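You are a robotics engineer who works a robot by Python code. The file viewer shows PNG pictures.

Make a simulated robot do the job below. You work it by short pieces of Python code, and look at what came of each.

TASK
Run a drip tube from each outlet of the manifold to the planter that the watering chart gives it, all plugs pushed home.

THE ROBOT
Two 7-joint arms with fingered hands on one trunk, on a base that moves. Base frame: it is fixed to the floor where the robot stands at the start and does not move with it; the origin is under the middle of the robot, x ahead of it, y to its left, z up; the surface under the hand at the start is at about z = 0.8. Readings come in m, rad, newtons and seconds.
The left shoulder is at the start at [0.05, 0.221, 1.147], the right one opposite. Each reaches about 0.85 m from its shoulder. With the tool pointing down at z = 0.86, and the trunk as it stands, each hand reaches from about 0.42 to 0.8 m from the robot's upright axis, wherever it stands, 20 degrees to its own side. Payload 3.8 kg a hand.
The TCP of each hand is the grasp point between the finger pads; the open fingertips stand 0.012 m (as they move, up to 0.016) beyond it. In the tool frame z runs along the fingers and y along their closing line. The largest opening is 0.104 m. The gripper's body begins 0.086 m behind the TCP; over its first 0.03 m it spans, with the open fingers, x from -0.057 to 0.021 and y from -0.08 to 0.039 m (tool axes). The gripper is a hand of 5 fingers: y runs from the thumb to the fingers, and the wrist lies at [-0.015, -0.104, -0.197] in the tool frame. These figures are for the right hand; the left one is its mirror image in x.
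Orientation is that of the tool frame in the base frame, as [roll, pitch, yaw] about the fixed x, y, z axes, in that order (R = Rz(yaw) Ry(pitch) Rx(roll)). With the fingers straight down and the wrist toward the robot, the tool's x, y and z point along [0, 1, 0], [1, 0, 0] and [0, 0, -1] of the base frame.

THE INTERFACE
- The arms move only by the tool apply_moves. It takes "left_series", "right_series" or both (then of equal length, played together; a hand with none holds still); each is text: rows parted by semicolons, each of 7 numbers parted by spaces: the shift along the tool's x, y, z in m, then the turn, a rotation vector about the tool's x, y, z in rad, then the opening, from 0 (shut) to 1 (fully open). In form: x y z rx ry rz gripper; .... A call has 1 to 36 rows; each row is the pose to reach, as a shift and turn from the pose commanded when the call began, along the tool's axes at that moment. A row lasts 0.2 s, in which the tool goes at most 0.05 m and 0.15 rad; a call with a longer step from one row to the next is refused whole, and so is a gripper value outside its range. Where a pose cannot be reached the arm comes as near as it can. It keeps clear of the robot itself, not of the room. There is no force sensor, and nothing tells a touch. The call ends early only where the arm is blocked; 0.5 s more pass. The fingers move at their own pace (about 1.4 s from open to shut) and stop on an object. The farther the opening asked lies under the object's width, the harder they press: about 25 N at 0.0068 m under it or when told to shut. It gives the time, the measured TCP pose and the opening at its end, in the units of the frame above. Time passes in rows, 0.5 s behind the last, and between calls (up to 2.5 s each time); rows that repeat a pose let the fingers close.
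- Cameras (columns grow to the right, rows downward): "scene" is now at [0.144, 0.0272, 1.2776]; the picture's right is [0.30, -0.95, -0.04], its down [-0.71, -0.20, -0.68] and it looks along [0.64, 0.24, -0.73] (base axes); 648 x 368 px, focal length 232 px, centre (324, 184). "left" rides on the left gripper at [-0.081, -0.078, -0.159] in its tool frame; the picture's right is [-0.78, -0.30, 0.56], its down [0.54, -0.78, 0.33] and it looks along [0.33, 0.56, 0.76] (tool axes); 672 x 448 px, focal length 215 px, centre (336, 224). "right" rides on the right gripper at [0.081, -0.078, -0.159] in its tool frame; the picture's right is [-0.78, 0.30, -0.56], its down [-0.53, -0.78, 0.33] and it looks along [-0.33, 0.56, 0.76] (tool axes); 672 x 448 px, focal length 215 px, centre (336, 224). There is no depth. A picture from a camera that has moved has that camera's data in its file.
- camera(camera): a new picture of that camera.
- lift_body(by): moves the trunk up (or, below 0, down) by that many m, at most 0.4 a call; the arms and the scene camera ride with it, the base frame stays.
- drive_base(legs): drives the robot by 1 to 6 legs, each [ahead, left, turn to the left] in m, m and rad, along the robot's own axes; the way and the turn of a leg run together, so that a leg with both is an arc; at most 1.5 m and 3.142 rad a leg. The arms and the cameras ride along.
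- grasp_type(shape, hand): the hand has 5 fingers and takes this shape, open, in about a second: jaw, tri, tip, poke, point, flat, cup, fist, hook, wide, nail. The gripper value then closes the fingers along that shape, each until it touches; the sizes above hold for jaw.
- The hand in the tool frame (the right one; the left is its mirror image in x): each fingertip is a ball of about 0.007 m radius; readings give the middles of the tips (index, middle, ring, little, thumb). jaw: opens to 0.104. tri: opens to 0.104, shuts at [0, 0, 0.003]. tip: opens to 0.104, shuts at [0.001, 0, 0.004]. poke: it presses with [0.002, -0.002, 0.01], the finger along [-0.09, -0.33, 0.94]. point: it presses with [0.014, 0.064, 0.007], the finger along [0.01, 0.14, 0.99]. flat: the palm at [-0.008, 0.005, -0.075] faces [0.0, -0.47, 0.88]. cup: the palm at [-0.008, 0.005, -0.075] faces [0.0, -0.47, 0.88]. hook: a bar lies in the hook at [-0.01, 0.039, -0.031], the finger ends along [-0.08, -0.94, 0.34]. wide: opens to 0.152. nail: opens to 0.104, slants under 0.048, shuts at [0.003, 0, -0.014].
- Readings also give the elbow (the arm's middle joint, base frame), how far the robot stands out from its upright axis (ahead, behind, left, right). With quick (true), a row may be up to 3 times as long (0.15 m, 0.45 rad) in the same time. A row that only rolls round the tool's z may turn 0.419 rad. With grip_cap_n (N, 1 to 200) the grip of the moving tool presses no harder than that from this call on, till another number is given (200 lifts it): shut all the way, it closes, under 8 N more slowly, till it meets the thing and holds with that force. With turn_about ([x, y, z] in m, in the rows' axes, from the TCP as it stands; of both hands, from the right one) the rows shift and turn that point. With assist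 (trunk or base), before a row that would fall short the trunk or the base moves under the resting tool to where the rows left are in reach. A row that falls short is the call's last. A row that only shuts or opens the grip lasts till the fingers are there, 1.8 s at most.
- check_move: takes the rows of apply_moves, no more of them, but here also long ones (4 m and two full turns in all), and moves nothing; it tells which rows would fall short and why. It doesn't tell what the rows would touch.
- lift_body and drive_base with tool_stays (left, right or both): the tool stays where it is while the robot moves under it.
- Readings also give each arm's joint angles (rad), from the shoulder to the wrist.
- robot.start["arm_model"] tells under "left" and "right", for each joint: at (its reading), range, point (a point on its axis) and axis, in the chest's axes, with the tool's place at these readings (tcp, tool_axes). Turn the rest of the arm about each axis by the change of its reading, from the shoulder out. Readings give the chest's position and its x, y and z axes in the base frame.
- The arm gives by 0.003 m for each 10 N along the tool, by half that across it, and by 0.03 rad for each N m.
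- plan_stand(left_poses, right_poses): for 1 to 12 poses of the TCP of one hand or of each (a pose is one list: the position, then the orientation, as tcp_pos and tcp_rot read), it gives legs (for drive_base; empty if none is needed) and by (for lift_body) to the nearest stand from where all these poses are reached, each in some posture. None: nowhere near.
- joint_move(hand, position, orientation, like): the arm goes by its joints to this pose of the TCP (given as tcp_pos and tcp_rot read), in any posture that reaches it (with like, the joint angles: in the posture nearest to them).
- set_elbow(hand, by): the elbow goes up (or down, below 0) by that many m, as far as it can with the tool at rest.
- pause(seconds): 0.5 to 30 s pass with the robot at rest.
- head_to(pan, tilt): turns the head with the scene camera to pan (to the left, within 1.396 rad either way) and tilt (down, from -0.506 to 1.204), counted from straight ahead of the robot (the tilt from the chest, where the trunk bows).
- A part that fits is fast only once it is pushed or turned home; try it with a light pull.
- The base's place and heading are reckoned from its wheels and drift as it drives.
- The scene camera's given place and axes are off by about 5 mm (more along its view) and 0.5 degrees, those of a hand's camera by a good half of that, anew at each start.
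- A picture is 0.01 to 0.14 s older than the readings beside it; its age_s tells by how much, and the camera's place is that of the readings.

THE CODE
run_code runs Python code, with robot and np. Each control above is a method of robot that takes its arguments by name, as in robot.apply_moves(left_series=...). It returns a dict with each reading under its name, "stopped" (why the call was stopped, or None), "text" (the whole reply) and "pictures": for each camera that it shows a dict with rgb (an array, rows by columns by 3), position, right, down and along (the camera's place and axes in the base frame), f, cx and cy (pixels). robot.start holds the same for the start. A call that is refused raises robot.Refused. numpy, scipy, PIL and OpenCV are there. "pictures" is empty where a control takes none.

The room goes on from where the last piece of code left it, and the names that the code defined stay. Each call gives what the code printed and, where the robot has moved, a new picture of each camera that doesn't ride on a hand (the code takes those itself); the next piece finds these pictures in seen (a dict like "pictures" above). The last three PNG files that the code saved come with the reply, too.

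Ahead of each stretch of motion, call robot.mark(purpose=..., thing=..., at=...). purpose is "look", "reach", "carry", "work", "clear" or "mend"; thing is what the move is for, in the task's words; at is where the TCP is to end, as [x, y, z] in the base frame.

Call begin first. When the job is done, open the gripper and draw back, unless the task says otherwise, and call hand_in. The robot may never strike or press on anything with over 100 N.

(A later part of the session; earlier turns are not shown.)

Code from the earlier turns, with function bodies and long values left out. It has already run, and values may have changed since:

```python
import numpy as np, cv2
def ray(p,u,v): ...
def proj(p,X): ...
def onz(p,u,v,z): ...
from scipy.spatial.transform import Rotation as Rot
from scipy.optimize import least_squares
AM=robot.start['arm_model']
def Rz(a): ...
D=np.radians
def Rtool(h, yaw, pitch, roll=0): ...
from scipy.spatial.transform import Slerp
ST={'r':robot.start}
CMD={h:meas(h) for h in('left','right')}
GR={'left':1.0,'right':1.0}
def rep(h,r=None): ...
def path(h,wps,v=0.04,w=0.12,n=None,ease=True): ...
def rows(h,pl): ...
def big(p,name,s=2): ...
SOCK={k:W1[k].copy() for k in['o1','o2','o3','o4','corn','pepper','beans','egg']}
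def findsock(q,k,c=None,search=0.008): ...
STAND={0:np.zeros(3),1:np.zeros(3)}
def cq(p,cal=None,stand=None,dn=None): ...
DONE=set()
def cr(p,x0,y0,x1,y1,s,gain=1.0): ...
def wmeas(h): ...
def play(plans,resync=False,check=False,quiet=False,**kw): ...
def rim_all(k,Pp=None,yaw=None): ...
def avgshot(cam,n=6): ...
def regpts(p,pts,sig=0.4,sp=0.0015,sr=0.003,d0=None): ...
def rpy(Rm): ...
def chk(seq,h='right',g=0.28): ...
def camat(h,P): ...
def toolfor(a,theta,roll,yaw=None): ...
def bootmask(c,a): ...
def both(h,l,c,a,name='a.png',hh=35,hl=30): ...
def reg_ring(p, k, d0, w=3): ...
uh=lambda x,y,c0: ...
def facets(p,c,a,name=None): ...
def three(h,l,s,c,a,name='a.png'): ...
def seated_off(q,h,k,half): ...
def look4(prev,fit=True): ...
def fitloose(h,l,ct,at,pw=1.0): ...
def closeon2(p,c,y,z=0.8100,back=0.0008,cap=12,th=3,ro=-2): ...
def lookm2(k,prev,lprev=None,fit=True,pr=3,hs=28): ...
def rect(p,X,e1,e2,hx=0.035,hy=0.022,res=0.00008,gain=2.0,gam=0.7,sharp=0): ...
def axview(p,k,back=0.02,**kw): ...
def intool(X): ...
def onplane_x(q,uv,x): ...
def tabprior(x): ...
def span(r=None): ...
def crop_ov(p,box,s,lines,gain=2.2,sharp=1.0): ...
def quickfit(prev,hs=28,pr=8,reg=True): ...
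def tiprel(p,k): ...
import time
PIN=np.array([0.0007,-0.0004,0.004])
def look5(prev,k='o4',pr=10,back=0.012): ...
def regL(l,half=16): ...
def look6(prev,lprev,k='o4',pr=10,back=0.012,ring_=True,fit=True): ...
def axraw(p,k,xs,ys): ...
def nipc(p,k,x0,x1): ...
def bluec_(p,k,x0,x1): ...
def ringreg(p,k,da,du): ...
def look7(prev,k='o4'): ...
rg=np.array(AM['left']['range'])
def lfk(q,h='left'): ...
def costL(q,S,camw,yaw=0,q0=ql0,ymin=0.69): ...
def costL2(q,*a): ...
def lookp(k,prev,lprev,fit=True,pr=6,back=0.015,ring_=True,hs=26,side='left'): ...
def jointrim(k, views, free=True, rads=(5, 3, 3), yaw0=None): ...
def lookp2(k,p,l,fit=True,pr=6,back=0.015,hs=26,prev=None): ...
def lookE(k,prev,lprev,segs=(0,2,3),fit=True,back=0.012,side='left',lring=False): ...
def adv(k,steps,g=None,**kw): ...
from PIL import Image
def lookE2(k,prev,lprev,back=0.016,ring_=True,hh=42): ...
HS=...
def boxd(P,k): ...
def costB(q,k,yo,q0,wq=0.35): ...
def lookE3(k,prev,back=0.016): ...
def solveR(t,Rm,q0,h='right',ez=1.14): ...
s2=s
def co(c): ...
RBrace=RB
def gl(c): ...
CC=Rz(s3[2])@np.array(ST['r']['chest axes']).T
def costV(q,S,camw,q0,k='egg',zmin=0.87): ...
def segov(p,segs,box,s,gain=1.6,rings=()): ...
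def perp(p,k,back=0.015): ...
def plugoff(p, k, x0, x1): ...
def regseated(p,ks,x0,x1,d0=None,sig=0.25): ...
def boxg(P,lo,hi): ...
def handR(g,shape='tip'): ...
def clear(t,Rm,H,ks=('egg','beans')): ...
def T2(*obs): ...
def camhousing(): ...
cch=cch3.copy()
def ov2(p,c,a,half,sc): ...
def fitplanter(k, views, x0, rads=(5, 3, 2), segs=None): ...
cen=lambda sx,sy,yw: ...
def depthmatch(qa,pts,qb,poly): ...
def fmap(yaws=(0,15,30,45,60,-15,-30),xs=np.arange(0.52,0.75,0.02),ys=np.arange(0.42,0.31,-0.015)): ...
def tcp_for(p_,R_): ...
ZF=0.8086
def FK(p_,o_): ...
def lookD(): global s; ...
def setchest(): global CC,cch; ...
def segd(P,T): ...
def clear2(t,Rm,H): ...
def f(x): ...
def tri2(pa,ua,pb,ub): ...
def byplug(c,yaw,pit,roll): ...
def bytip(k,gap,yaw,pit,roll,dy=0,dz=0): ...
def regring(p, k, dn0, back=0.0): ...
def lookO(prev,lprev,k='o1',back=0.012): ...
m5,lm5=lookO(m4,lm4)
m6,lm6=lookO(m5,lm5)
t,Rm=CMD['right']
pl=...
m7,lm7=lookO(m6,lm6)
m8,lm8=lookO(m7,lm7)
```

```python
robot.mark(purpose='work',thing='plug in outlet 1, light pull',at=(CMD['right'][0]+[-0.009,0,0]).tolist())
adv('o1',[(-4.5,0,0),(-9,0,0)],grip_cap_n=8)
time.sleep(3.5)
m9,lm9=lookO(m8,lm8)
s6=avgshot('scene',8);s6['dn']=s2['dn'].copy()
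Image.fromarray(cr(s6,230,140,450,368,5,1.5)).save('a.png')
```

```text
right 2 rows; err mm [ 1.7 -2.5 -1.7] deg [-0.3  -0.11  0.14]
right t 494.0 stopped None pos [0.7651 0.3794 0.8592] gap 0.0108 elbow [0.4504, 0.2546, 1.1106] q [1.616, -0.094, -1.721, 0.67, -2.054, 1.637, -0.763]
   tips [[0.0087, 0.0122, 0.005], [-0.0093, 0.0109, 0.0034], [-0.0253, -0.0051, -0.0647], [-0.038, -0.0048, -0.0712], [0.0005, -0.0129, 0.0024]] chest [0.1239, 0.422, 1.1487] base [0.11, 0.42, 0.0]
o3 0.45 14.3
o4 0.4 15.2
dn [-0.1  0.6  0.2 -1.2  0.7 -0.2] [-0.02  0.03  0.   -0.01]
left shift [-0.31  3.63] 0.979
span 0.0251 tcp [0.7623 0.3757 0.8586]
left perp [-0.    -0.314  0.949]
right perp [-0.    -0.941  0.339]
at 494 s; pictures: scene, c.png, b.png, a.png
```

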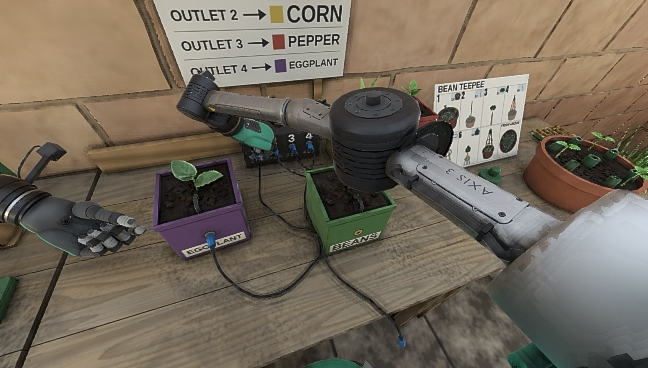

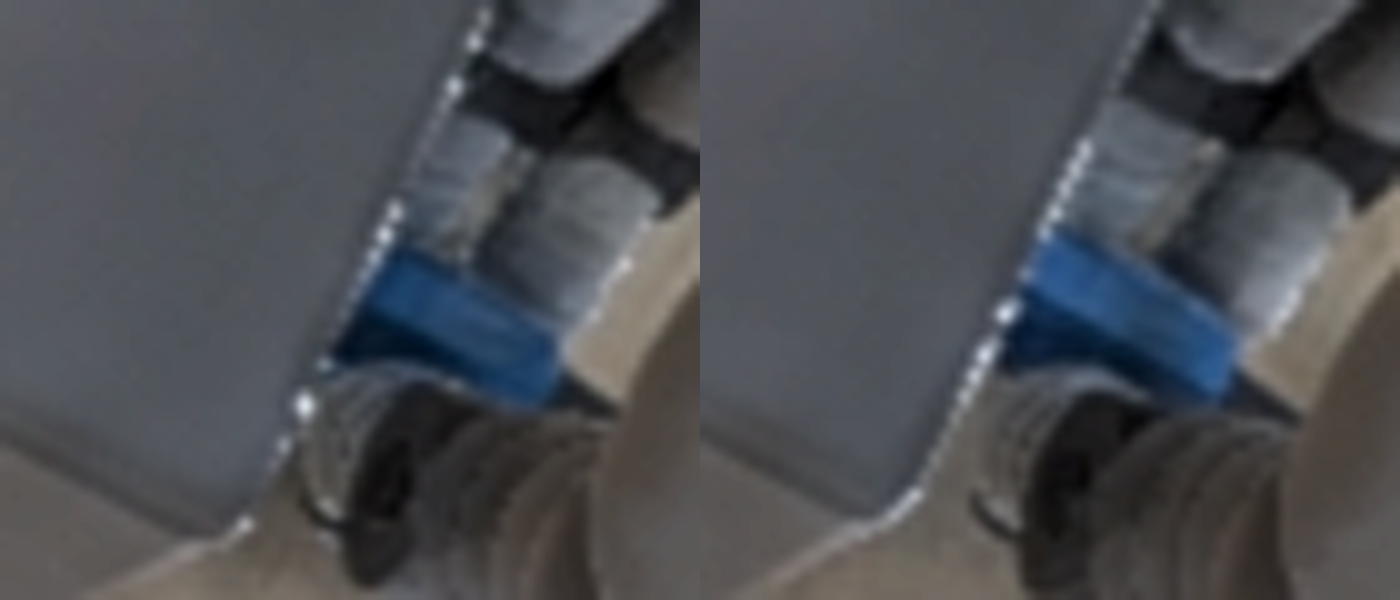

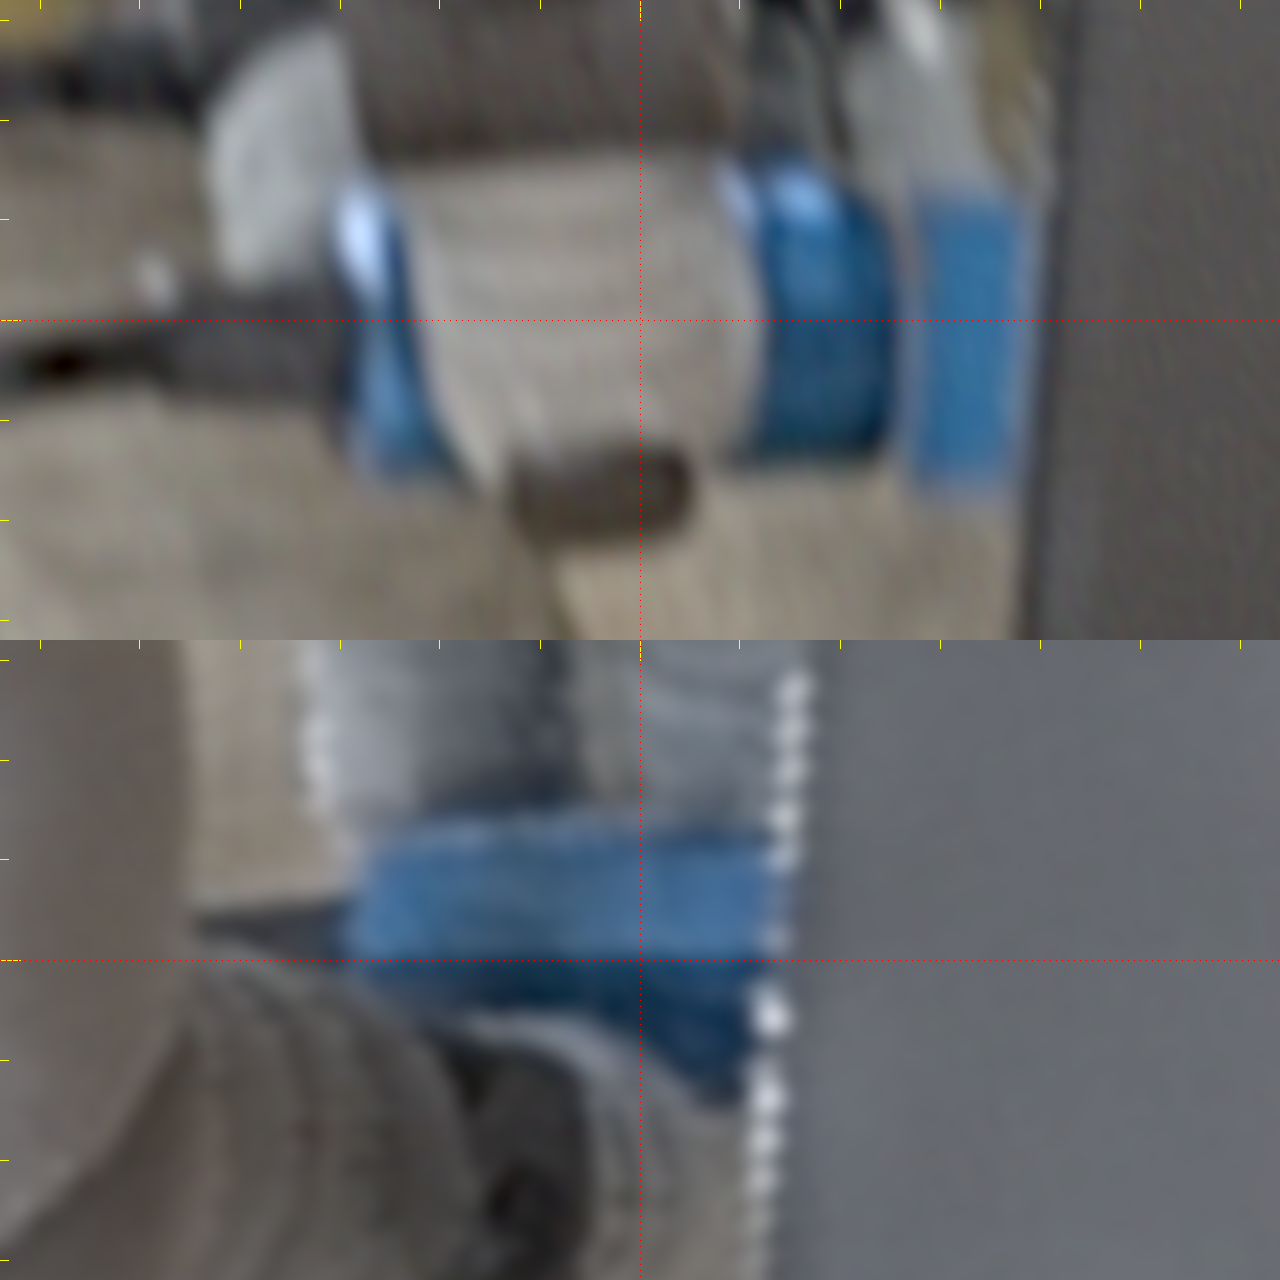

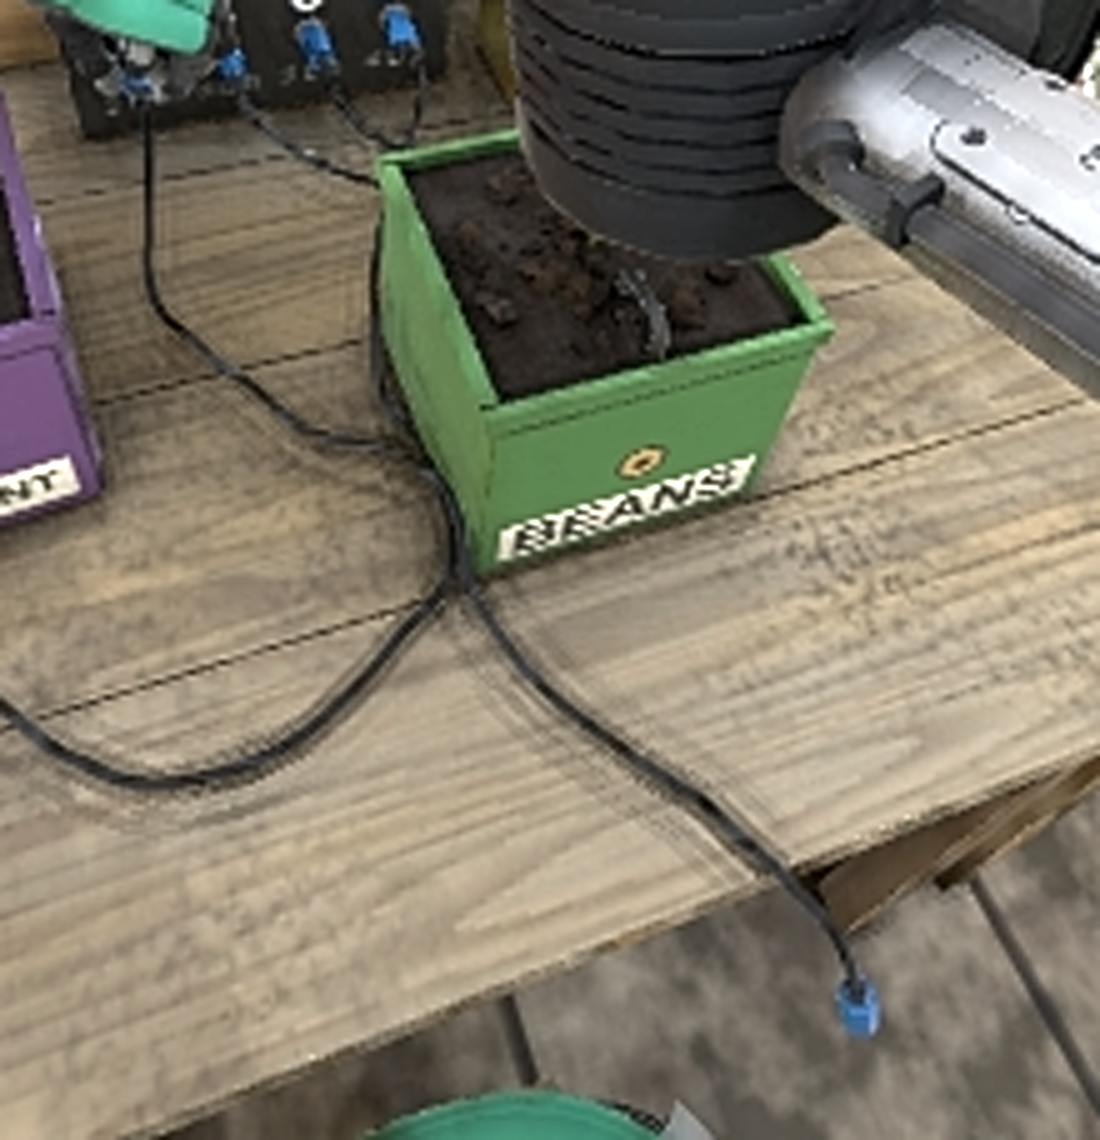

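```python
DONE.add('o1') if isinstance(DONE,set) else DONE.append('o1')
q=cq(s6)
px=[(148,110),(152,290),(230,370),(320,437),(410,445),(450,520),(470,600),(540,685),(620,750),(700,805),(770,865),(825,920),(855,985),(860,1035)]
for u,v in px:print((u,v),onz(q,230+u/5,140+v/5,0.8035).round(3))
for u,v in [(190,1125),(780,870),(1090,755),(480,578),(750,500)]:print('edge',onz(q,230+u/5,140+v/5,0.801).round(3))
o_,d_=ray(q,230+858/5,140+1008/5);print(o_,d_)
for z in(0.80,0.78,0.76,0.74):print(z,onz(q,230+858/5,140+1008/5,z).round(3))
print(ST['r']['text'][-900:])
print(RBrace.round(3),ZF,rg.round(2))
```

```text
(148, 110) [0.794 0.372 0.804]
(152, 290) [0.658 0.391 0.804]
(230, 370) [0.597 0.363 0.804]
(320, 437) [0.548 0.331 0.804]
(410, 445) [0.532 0.292 0.804]
(450, 520) [0.49  0.286 0.804]
(470, 600) [0.452 0.29  0.804]
(540, 685) [0.41  0.275 0.804]
(620, 750) [0.377 0.254 0.804]
(700, 805) [0.349 0.233 0.804]
(770, 865) [0.323 0.218 0.804]
(825, 920) [0.301 0.208 0.804]
(855, 985) [0.28  0.208 0.804]
(860, 1035) [0.267 0.214 0.804]
edge [0.316 0.432 0.801]
edge [0.32  0.214 0.801]
edge [0.317 0.074 0.801]
edge [0.461 0.282 0.801]
edge [0.46  0.151 0.801]
[0.25880923 0.38611879 1.27104924] [ 0.02975862 -0.35087887 -0.93594789]
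0.8 [0.274 0.21  0.8  ]
0.78 [0.274 0.202 0.78 ]
0.76 [0.275 0.195 0.76 ]
0.74 [0.276 0.187 0.74 ]
0548], [0.0374, -0.0095, -0.0616], [-0.0001, -0.0137, 0.0024]]
left_joint angles: [1.58, 0.956, -1.841, 1.253, -0.497, 1.508, -2.042]
left_elbow: [0.3522, 0.865, 1.1089]
right_tcp_pos: [0.7651, 0.3794, 0.8592]
right_tcp_rot: [-3.04, -0.21, 0.047]
right_finger_gap: 0.0108
right_shape: tri
right_fingertips: [[0.0087, 0.0122, 0.005], [-0.0093, 0.0109, 0.0034], [-0.0253, -0.0051, -0.0647], [-0.038, -0.0048, -0.0712], [0.0005, -0.0129, 0.0024]]
right_joint angles: [1.616, -0.094, -1.721, 0.67, -2.054, 1.637, -0.763]
right_elbow: [0.4504, 0.2546, 1.1106]
right joints allow a turn about the tool's z of: [0.175, -2.094]
trunk travel left (down, up): [-0.221, 0.236]
robot x, y, heading: [0.11, 0.42, 0.0]
stands out: [0.674, 0.349, 0.508, 0.33]
chest position: [0.1239, 0.422, 1.1487]
chest axes: [[0.9895, -0.0006, -0.1448], [0.0006, 1.0, 0.0], [0.1448, 0.0, 0.9895]]
head pan, tilt: [-0.349, 0.688]
[[-0.469  0.71  -0.526]
 [ 0.818  0.125 -0.561]
 [-0.333 -0.694 -0.639]] 0.8086 [[-1.15  2.97]
 [-0.4   2.57]
 [-2.57  2.57]
 [ 0.03  2.51]
 [-2.86  2.86]
 [-2.01  2.01]
 [-3.    3.  ]]
at 494 s; pictures: none, as the robot has not moved
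```

```python
PINL=PIN*[-1,1,1]
def FKL(p_,yaw,pit=0,z=None):
    R_=Rtool('left',yaw,pit,-0.5);return (np.array([p_[0],p_[1],ZF if z is None else z])-R_@PINL,R_)
CC0=np.array(ST['r']['chest axes']).T
def hyp(x,y,h=0,z=1.1475):
    global cch,CC
    CC=Rz(D(h))@CC0;cch=np.array([x,y,0])+Rz(D(h))@[0.014,0.002,z]
def marg(q,h):
    rr=np.array(AM[h]['range']);return float(np.minimum(q-rr[:,0],rr[:,1]-q).min())
qL0=np.array([2.025,1.368,-1.772,1.693,-1.204,1.428,-1.997]);qR0=np.array([1.861,0.182,-2.087,1.866,-1.855,1.684,-0.311])
Lp=[((0.345,0.231),-135),((0.375,0.17),-120),((0.40,0.10),-105),((0.41,0.06),-90),((0.385,0.10),-55),((0.38,0.17),-15)]
Rp=[(np.array([0.40,0.17,0.81]),Rtool('right',-20,3,-2)),(np.array([0.425,0.217,0.866]),Rtool('right',0,8,10)),(np.array([0.45,0.217,0.866]),Rtool('right',0,8,10))]
def chain(ps,q0,h):
    out=[];q=q0
    for t_,R_ in ps:
        q,e,js=solveR(t_,R_,q,h,ez=1.15);out.append((round(e*1000),round(marg(q,h),2)))
    return out,q
for st in [(0.04,0.28,0),(0.0,0.28,0),(-0.04,0.28,0),(0.0,0.2,0),(-0.04,0.2,0),(-0.04,0.12,0),(0.0,0.12,0),(0.0,0.3,-15),(-0.03,0.3,-15)]:
    hyp(*st)
    a,_=chain([FKL(p_,y_) for p_,y_ in Lp],np.array([1.9,0.5,-1.9,2.0,-1.5,1.2,-1.0]),'left');b,_=chain(Rp,qR0,'right')
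    c_,_=chain([(np.array([0.617,0.25,0.906]),Rz(D(6))@RBrace)],qL0,'left')
    print(st,'L',a,'R',b,'B',c_)
setchest()
```

```text
(0.04, 0.28, 0) L [(0, 0.17), (0, 0.41), (0, 0.25), (0, 0.02), (0, 0.0), (0, 0.04)] R [(0, 0.23), (0, 0.18), (0, 0.19)] B [(0, 0.73)]
(0.0, 0.28, 0) L [(0, 0.28), (0, 0.45), (0, 0.27), (0, 0.04), (0, 0.0), (0, 0.03)] R [(0, 0.22), (0, 0.2), (0, 0.21)] B [(0, 0.57)]
(-0.04, 0.28, 0) L [(0, 0.39), (0, 0.5), (0, 0.28), (0, 0.03), (0, 0.0), (0, 0.01)] R [(0, 0.23), (0, 0.22), (0, 0.24)] B [(6, 0.16)]
(0.0, 0.2, 0) L [(0, 0.13), (0, 0.3), (0, 0.51), (0, 0.32), (0, 0.24), (0, 0.25)] R [(0, 0.24), (0, 0.2), (0, 0.21)] B [(0, 0.73)]
(-0.04, 0.2, 0) L [(0, 0.25), (0, 0.41), (0, 0.54), (0, 0.33), (0, 0.25), (0, 0.27)] R [(0, 0.24), (0, 0.22), (0, 0.24)] B [(0, 0.37)]
(-0.04, 0.12, 0) L [(0, 0.19), (0, 0.29), (0, 0.45), (0, 0.55), (0, 0.4), (0, 0.26)] R [(0, 0.07), (0, 0.23), (0, 0.2)] B [(0, 0.44)]
(0.0, 0.12, 0) L [(0, 0.06), (0, 0.16), (0, 0.36), (0, 0.54), (0, 0.35), (0, 0.24)] R [(0, 0.14), (0, 0.21), (0, 0.22)] B [(0, 0.73)]
(0.0, 0.3, -15) L [(0, 0.13), (0, 0.37), (0, 0.5), (0, 0.28), (0, 0.19), (0, 0.25)] R [(0, 0.23), (0, 0.24), (0, 0.26)] B [(0, 0.77)]
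(-0.03, 0.3, -15) L [(0, 0.21), (0, 0.43), (0, 0.52), (0, 0.3), (0, 0.21), (0, 0.26)] R [(0, 0.25), (0, 0.26), (0, 0.29)] B [(0, 0.74)]
at 494 s; pictures: none, as the robot has not moved
```

```python
CMD['right']=(wmeas('right')[0]+[0,0.0015,0.001],CMD['right'][1]);t,Rm=CMD['right']
GRs=dict(GR)
pR0=[(t,Rm,0.22),(t+[-0.002,0,0.001],Rm,0.24)]
CMD['right']=(pR0[-1][0],Rm);GR['right']=0.24
pR1=path('right',[(t+[-0.012,0.0,0.03],Rm,0.26),(np.array([0.725,0.345,0.95]),Rtool('right',0,12,4),0.3),(np.array([0.69,0.245,1.02]),Rtool('right',0,10,0),0.3)],v=0.032)
CMD['right']=(t,Rm);GR['right']=GRs['right']
pR=pR0+pR1
tl,Rl=CMD['left'];Rh=Rtool('left',-130,0,-0.5);sl=Slerp([0,1],Rot.from_matrix([Rl,Rh]));print(np.degrees(Rot.from_matrix(Rh@Rl.T).magnitude()))
pL=path('left',[(np.array([0.545,0.61,0.96]),sl(0.35).as_matrix(),0.15),(np.array([0.49,0.56,1.01]),Rh,0.25)],n=len(pR))
print(len(pR),len(pL))
print([min(clear2(p_,R_,handR(g_,'tri')).values()) for p_,R_,g_ in pR])
print('L egg',[round(float((boxd(p+HS[:,:3]@R.T,'egg')-HS[:,3]).min()*1000)) for p,R,g in pL])
n=max(len(pR),len(pL));pR+=[pR[-1]]*(n-len(pR));pL+=[pL[-1]]*(n-len(pL))
print(robot.check_move(left_series=rows('left',pL),right_series=rows('right',pR))['text'][:600])
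```

```text
128.68554625250738
12 18
[0, 2, 5, 12, 24, 46, 65, 72, 78, 84, 88, 90]
L egg [25, 27, 29, 31, 34, 38, 42, 46, 49, 53, 56, 60, 64, 69, 74, 79, 83, 85]
every row is in reach
left fingertips at the last pose, as now bent (base frame): [[0.504, 0.557, 1.005], [0.499, 0.575, 1.057], [0.507, 0.589, 1.065], [0.513, 0.6, 1.072], [0.486, 0.574, 1.007]]
right fingertips at the last pose, as now bent (base frame): [[0.702, 0.239, 1.017], [0.685, 0.24, 1.015], [0.656, 0.256, 1.078], [0.644, 0.257, 1.082], [0.694, 0.264, 1.016]]
at 494 s; pictures: scene
```

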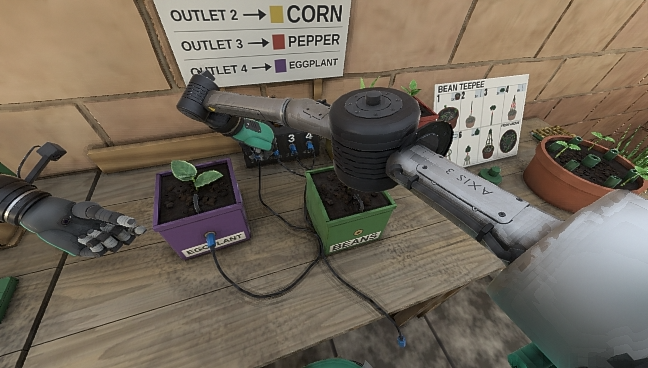

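```python
pR0=[(t,Rm,0.19),(t+[-0.002,0,0.002],Rm,0.2)]
CMD['right']=(pR0[-1][0],Rm);GR['right']=0.2
pR1=path('right',[(t+[-0.012,0.0,0.03],Rm,0.22),(np.array([0.725,0.345,0.95]),Rtool('right',0,12,4),0.3),(np.array([0.69,0.245,1.02]),Rtool('right',0,10,0),0.3)],n=len(pL)-2)
CMD['right']=(t,Rm);GR['right']=GRs['right'];pR=pR0+pR1
robot.mark(purpose='clear',thing='plug in outlet 1',at=[0.69,0.245,1.02])
play({'right':pR,'left':pL},check=True)
time.sleep(2.5)
n1=avgshot('right',2);n1=avgshot('right',5);n1['dn']=np.zeros(6);big(n1,'a.png')
ln1=avgshot('left',6);ln1['dn']=np.zeros(6);big(ln1,'b.png')
```

```text
right 18 rows; err mm [-0.6  0.8 -1.4] deg [-0.2  -0.08  0.03]
right t 498.5 stopped None pos [0.693  0.2511 1.0186] gap 0.03 elbow [0.4233, 0.1183, 1.2521] q [2.182, 0.375, -2.019, 1.417, -1.621, 1.819, -0.627]
   tips [[0.0098, 0.0216, 0.0031], [-0.0081, 0.0223, 0.004], [-0.0258, -0.0078, -0.0564], [-0.0363, -0.0085, -0.0618], [-0.0005, -0.023, 0.0027]] chest [0.1247, 0.4226, 1.1459] base [0.11, 0.4201, 0.0]
left 18 rows; err mm [ 1.6  1.3 -0.3] deg [ 0.1   0.21 -0.09]
left t 498.5 stopped None pos [0.4965 0.5674 1.0097] gap 0.0249 elbow [0.2554, 0.921, 1.1638] q [2.012, 1.349, -1.614, 2.431, -1.599, 1.094, -2.702]
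   tips [[-0.0003, 0.0203, 0.0042], [0.0093, -0.0034, -0.0472], [0.0259, -0.0067, -0.0548], [0.0374, -0.0095, -0.0616], [0.0, -0.0205, 0.0027]] chest [0.1247, 0.4226, 1.1459] base [0.11, 0.4201, 0.0]
at 499 s; pictures: scene, a.png, b.png
```

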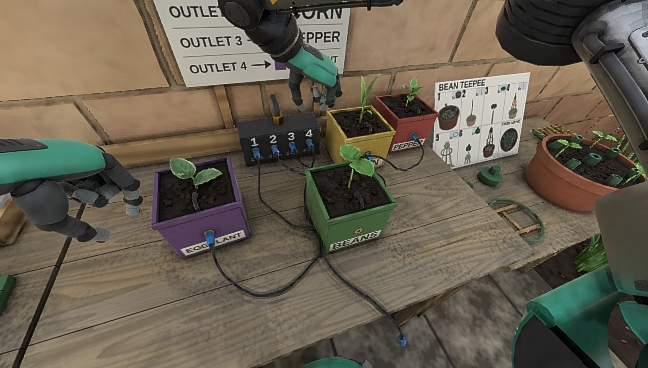

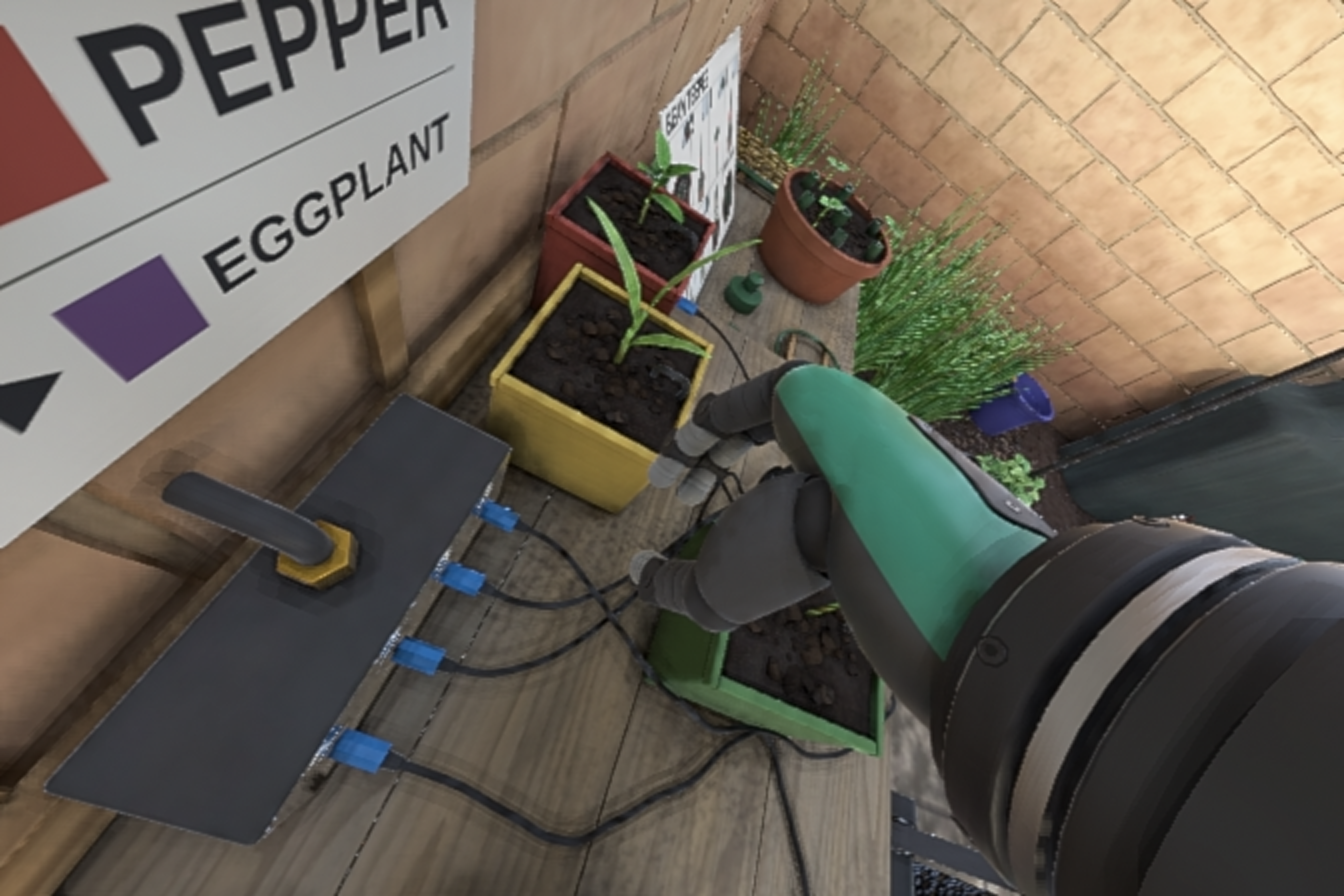

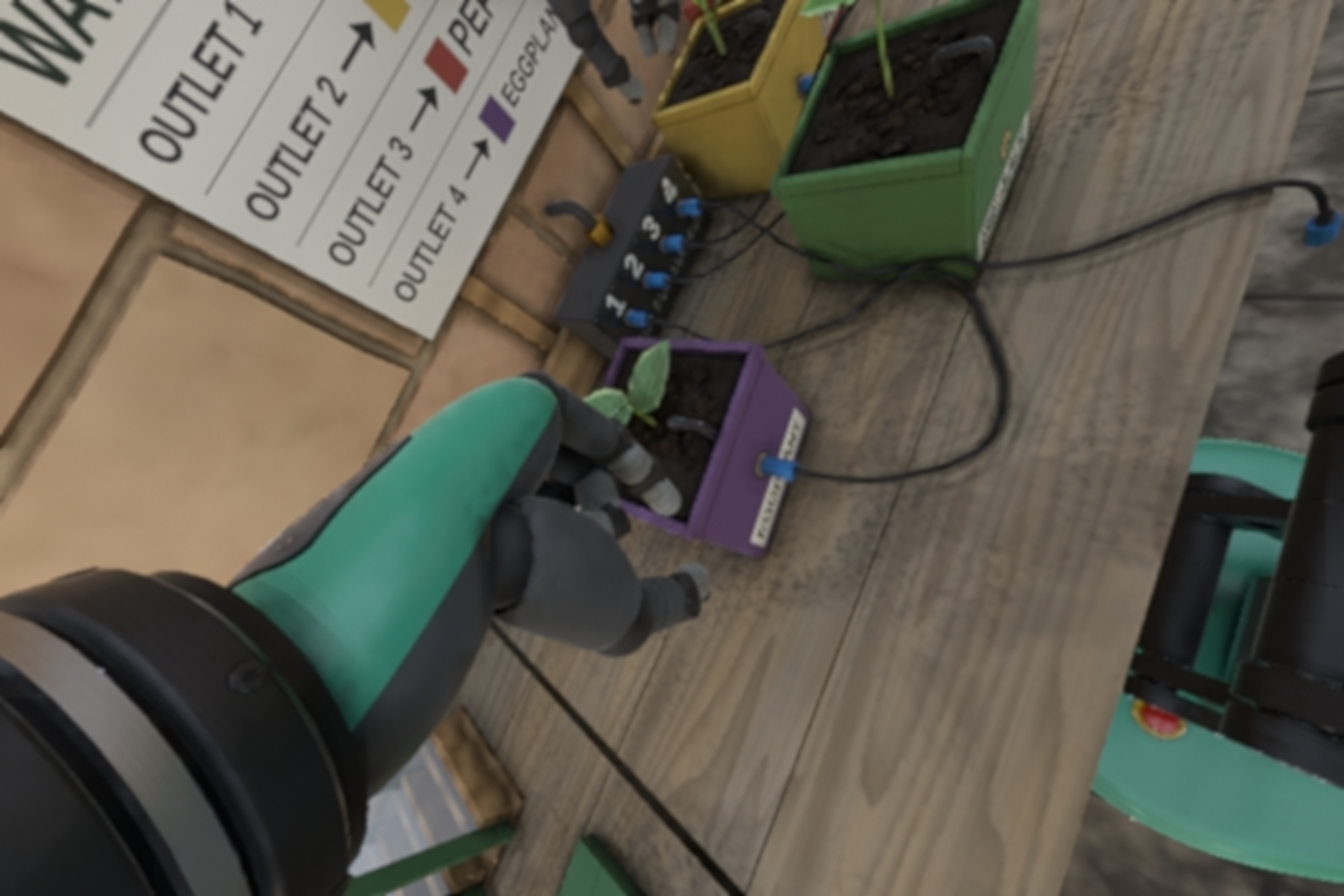

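```python
s7=avgshot('scene',8);s7['dn']=s2['dn'].copy()
o=findsock(cq(s7),'beans');print(o[0]-proj(cq(s7),SOCK['beans']),o[1]);regpts(s7,[(SOCK['beans'],o[0])],sig=0.3,d0=s2['dn'].copy(),sp=0.0006,sr=0.001)
o=findsock(cq(ln1),'beans');print(o and (o[0]-proj(cq(ln1),SOCK['beans']),o[1]))
Image.fromarray(cr(s7,300,235,420,360,9,1.5)).save('a.png');Image.fromarray(cr(ln1,440,70,672,160,6,1.6)).save('b.png')
```

```text
[0.182273   0.06686318] 0.9243777990341187
dn [-0.1 -0.1  0.1  0.1 -0.1 -0.4] [-0.07 -0.02]
(array([ 0.84175143, -1.25921397]), 0.6148248314857483)
at 499 s; pictures: a.png, b.png
```

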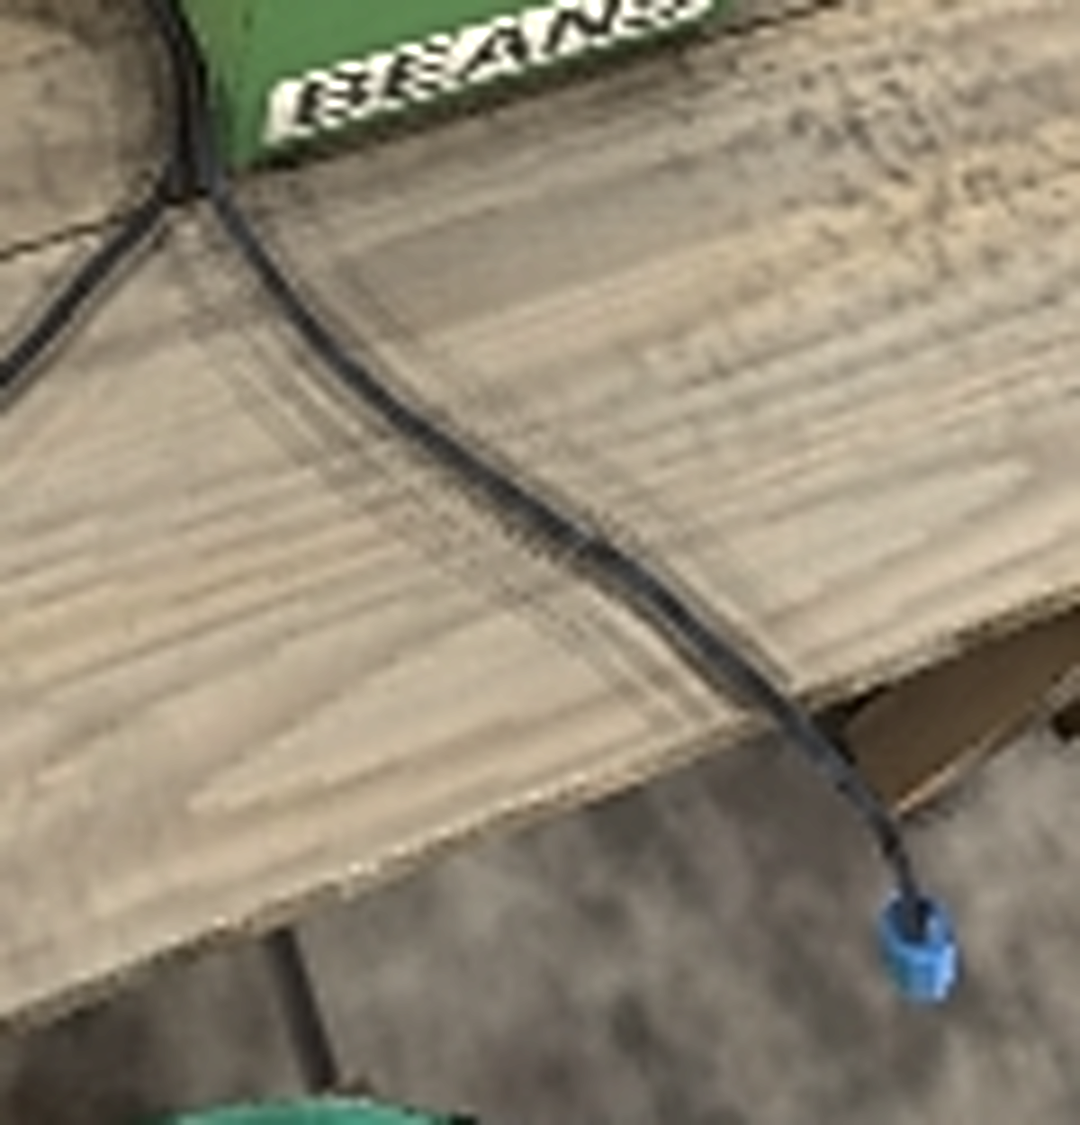

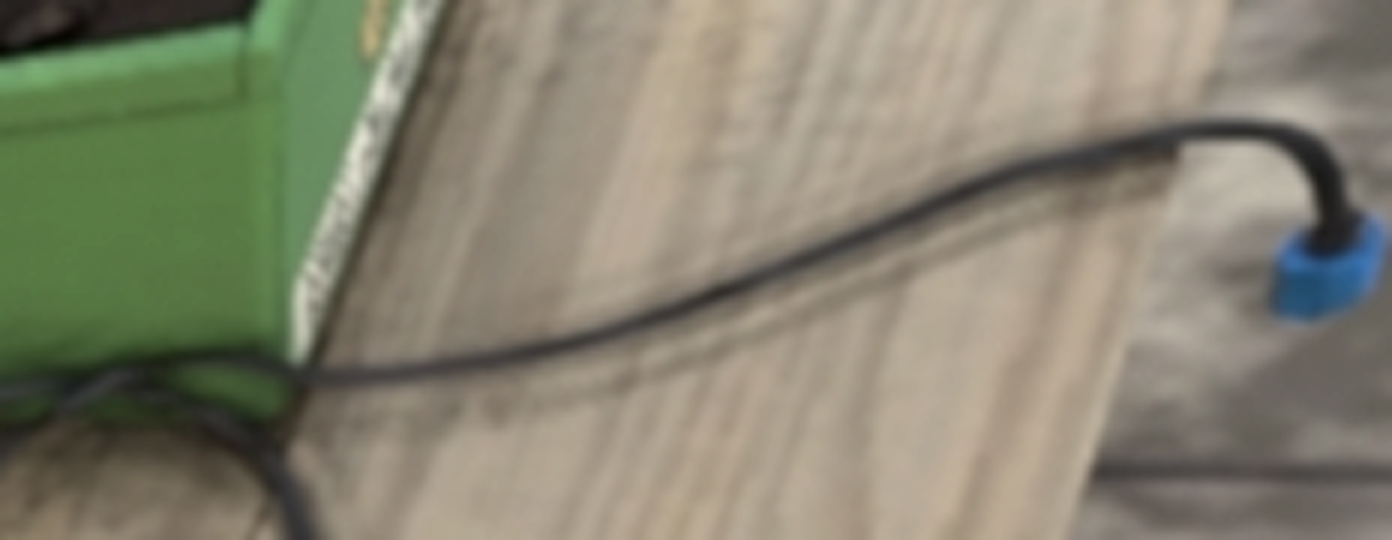

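```python
A=np.array([(205,185),(260,260),(330,350),(410,430),(500,490),(590,550),(670,610),(760,690),(830,765),(885,835),(912,915),(918,950),(925,985)])/9+[300,235]
Bp=np.array([(150,372),(240,363),(320,377),(450,372),(560,345),(700,298),(830,248),(930,205),(1030,168),(1130,145),(1210,128),(1280,135),(1320,180),(1332,235),(1322,272),(1305,300)])/6+[440,70]
from scipy.interpolate import interp1d
Bd=interp1d(np.arange(len(Bp)),Bp,axis=0)(np.linspace(0,len(Bp)-1,400));TD=[]
for u in A:
    rs=[tri2(s7,u,ln1,b) for b in Bd];i=int(np.argmin([r[1] for r in rs]));TD.append(rs[i][0]);print(rs[i])
TD=np.array(TD);print(np.cumsum(np.linalg.norm(np.diff(TD,axis=0),axis=1)).round(3))
print(tri2(s7,A[-2],ln1,np.array([1328,266])/6+[440,70]),tri2(s7,A[-3],ln1,np.array([1332,238])/6+[440,70]))
```

```text
(array([0.445, 0.298, 0.839]), 0.0001)
(array([0.429, 0.29 , 0.829]), 0.0002)
(array([0.406, 0.283, 0.83 ]), 0.0001)
(array([0.384, 0.274, 0.834]), 0.0001)
(array([0.369, 0.259, 0.827]), 0.0)
(array([0.354, 0.246, 0.825]), 0.0)
(array([0.339, 0.234, 0.82 ]), 0.0)
(array([0.322, 0.22 , 0.809]), 0.0001)
(array([0.308, 0.207, 0.794]), 0.0001)
(array([0.295, 0.193, 0.767]), 0.0)
(array([0.282, 0.183, 0.735]), 0.0)
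(array([0.277, 0.177, 0.713]), 0.0)
(array([0.272, 0.171, 0.696]), 0.0035)
[0.02  0.045 0.069 0.091 0.111 0.131 0.155 0.18  0.213 0.249 0.272 0.291]
(array([0.277, 0.178, 0.718]), 0.0005) (array([0.282, 0.182, 0.732]), 0.0013)
at 499 s; pictures: none, as the robot has not moved
```

```python
robot.mark(purpose='mend',thing='free end of the last tube, which hangs over the table edge',at=[0.36,0.345,1.01])
r=robot.drive_base(legs=[[-0.13,-0.215,0.0]]);ST['r']=r;print(r['stopped'],r['robot x, y, heading'])
STAND[6]=STAND[5].copy();cur_stand=6
time.sleep(2.5)
s8=avgshot('scene',8);s8['dn']=s7['dn'].copy();big(s8,'a.png')
ln2=avgshot('left',6);ln2['dn']=np.zeros(6);big(ln2,'b.png')
n2=avgshot('right',5);n2['dn']=np.zeros(6);big(n2,'c.png')
rep('left');rep('right')
```

```text
None [-0.0154, 0.2106, -0.006]
left t 501.0 stopped None pos [0.3646 0.3522 1.0089] gap 0.0249 elbow [0.1224, 0.7085, 1.165] q [2.012, 1.347, -1.614, 2.431, -1.6, 1.094, -2.698]
   tips [[-0.0003, 0.0203, 0.0042], [0.0093, -0.0034, -0.0472], [0.0259, -0.0067, -0.0548], [0.0374, -0.0095, -0.0616], [0.0, -0.0205, 0.0027]] chest [-0.008, 0.2085, 1.1467] base [-0.0154, 0.2106, -0.006]
right t 501.0 stopped None pos [0.5583 0.0356 1.0196] gap 0.03 elbow [0.2885, -0.0975, 1.2548] q [2.182, 0.377, -2.019, 1.421, -1.621, 1.82, -0.625]
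   tips [[0.0098, 0.0216, 0.0031], [-0.0081, 0.0223, 0.004], [-0.0258, -0.0078, -0.0564], [-0.0363, -0.0085, -0.0618], [-0.0005, -0.023, 0.0027]] chest [-0.008, 0.2085, 1.1467] base [-0.0154, 0.2106, -0.006]
at 501 s; pictures: scene, a.png, b.png, c.png
```

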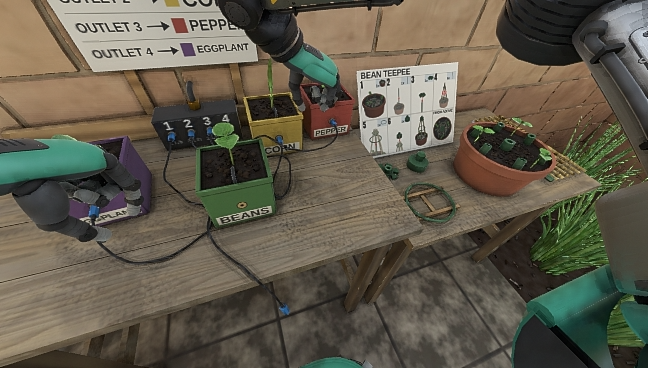

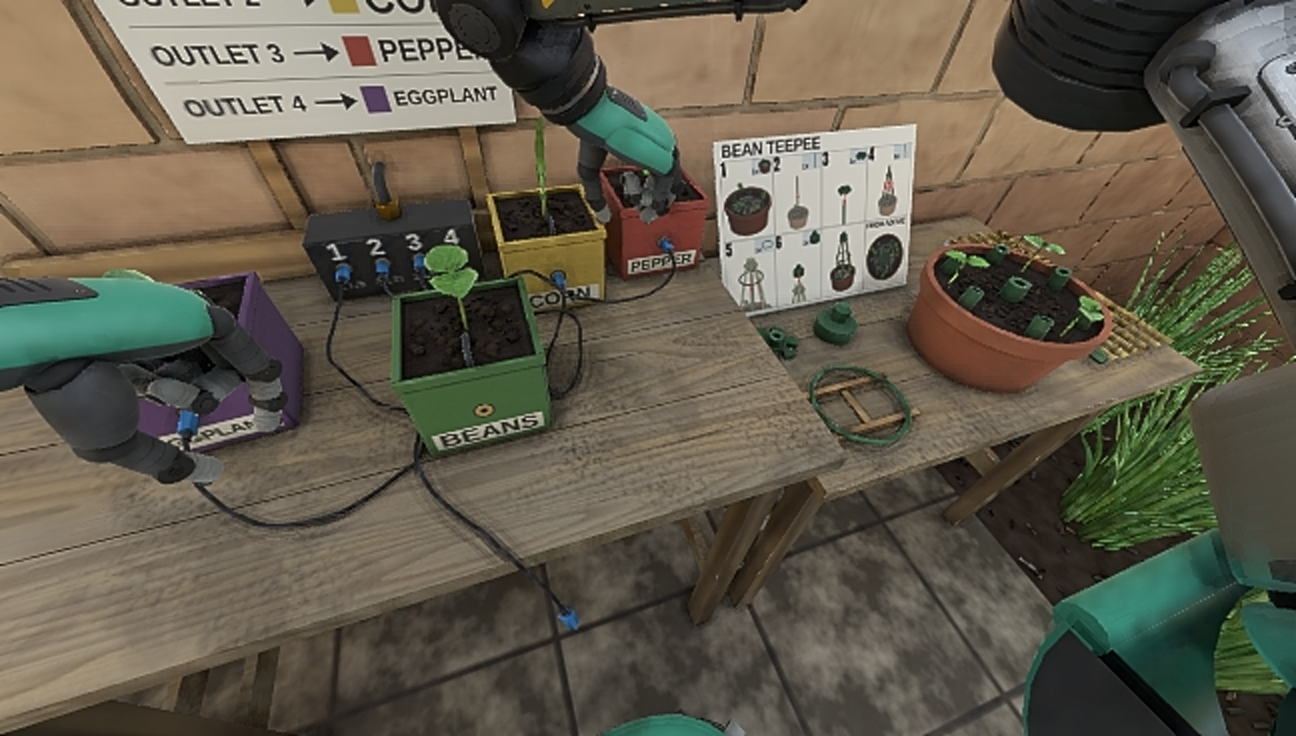

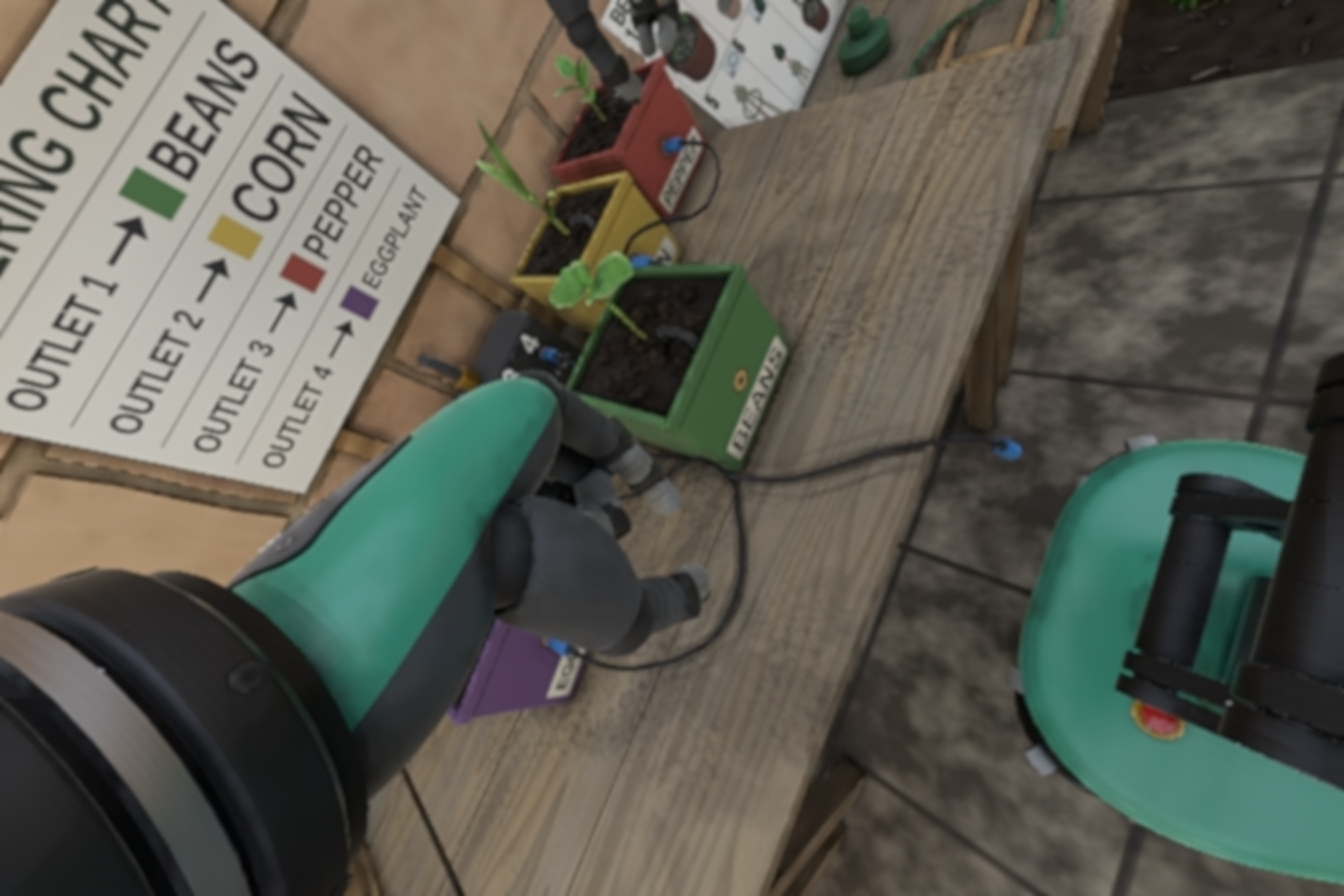

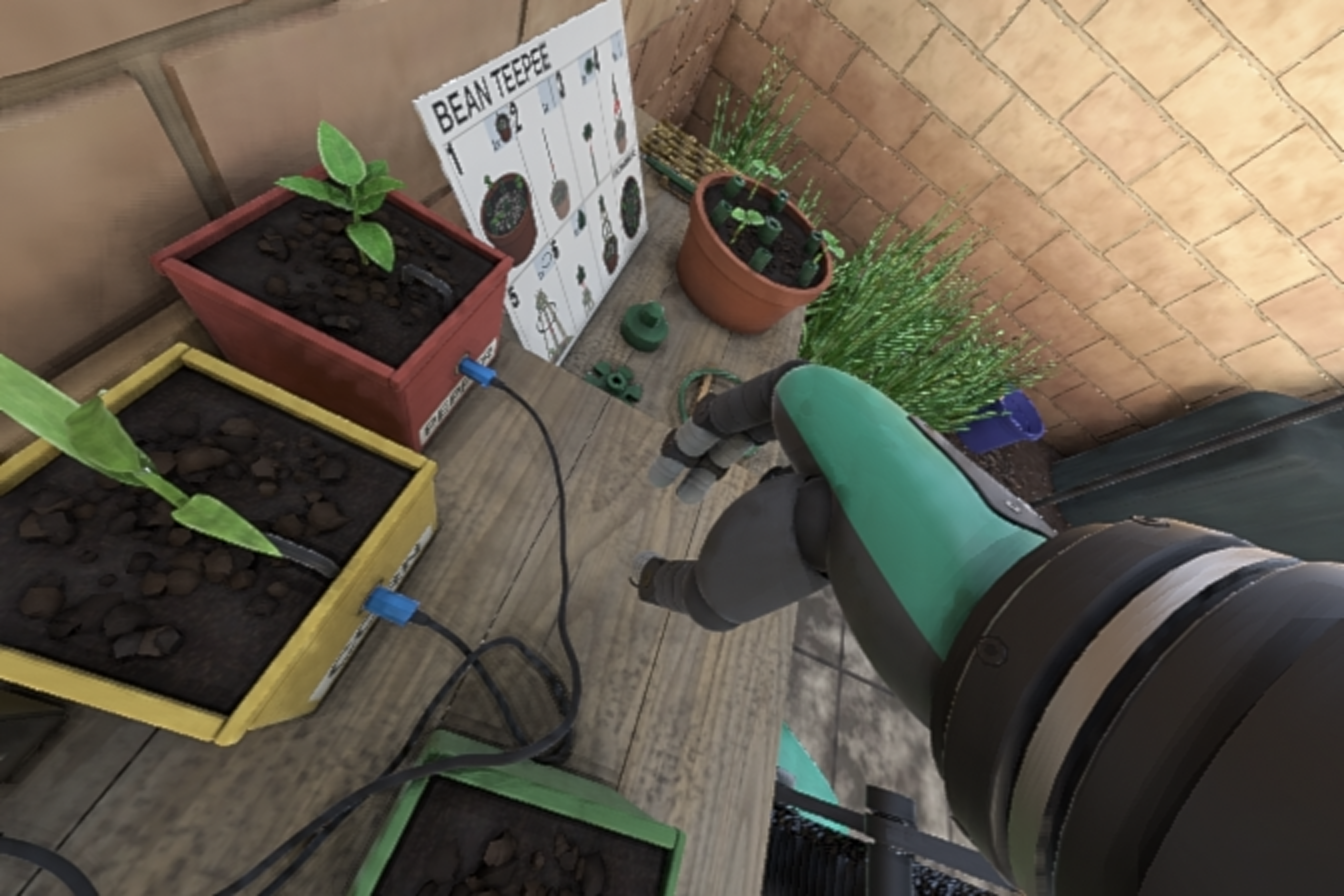

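```python
obs=[]
for p_ in (s8,ln2):
    o=findsock(cq(p_),'beans',search=0.012);print(p_['cam'],o[0].round(2),round(o[1],2),(o[0]-proj(cq(p_),SOCK['beans'])).round(2));obs.append((p_,'beans',o[0],o[1]))
S0=STAND[5].copy()
def f(x):
    st={**STAND,6:x[:3]};r=[]
    for p_,k_,u,sc in obs:
        dn=p_['dn']+(x[3:9] if p_['cam']=='left' else x[9:15]*0.5)
        r+=list((proj(cq(p_,stand=st,dn=dn),SOCK[k_])-u)/0.25)
    return np.r_[r,(x[:3]-S0)/[0.004,0.004,0.002],x[3:9]/np.array([.0006]*3+[.002]*3),x[9:15]/np.array([.0006]*3+[.002]*3)]
so=least_squares(f,np.r_[S0,np.zeros(12)],x_scale=0.001);print((so.x*1000).round(2),so.fun[:4].round(2))
STAND[6]=so.x[:3].copy();ln2['dn']=so.x[3:9].copy();s8['dn']=s8['dn']+0.5*so.x[9:15];setchest()
for h in('left','right'):CMD[h]=wmeas(h)
segs=[(TD[i],TD[i+1]) for i in range(len(TD)-2)]+rim_all('beans')[0]
Image.fromarray(segov(s8,segs,(170,120,330,330),5,rings=('beans',))).save('a.png');Image.fromarray(segov(ln2,segs,(270,110,530,270),5,rings=('beans',))).save('b.png')
Image.fromarray(np.vstack([axview(n2,k_,back=0.012,gain=1.5,hx=0.032,hy=0.012,res=0.00005) for k_ in('corn','pepper')])).save('c.png')
```

```text
scene [242.09 205.3 ] 0.93 [1.38 0.23]
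left [370.43 190.25] 0.87 [ 1.52 -2.5 ]
[-1.14 -4.94  4.38 -0.06  0.49  0.09 -2.07 -0.32  0.28  0.17 -0.06  0.07
  0.37  1.08  0.03] [ 0.51 -0.18 -0.08  0.59]
right perp [-0.    -0.998  0.065]
right perp [-0.003 -0.853  0.521]
at 501 s; pictures: a.png, b.png, c.png
```

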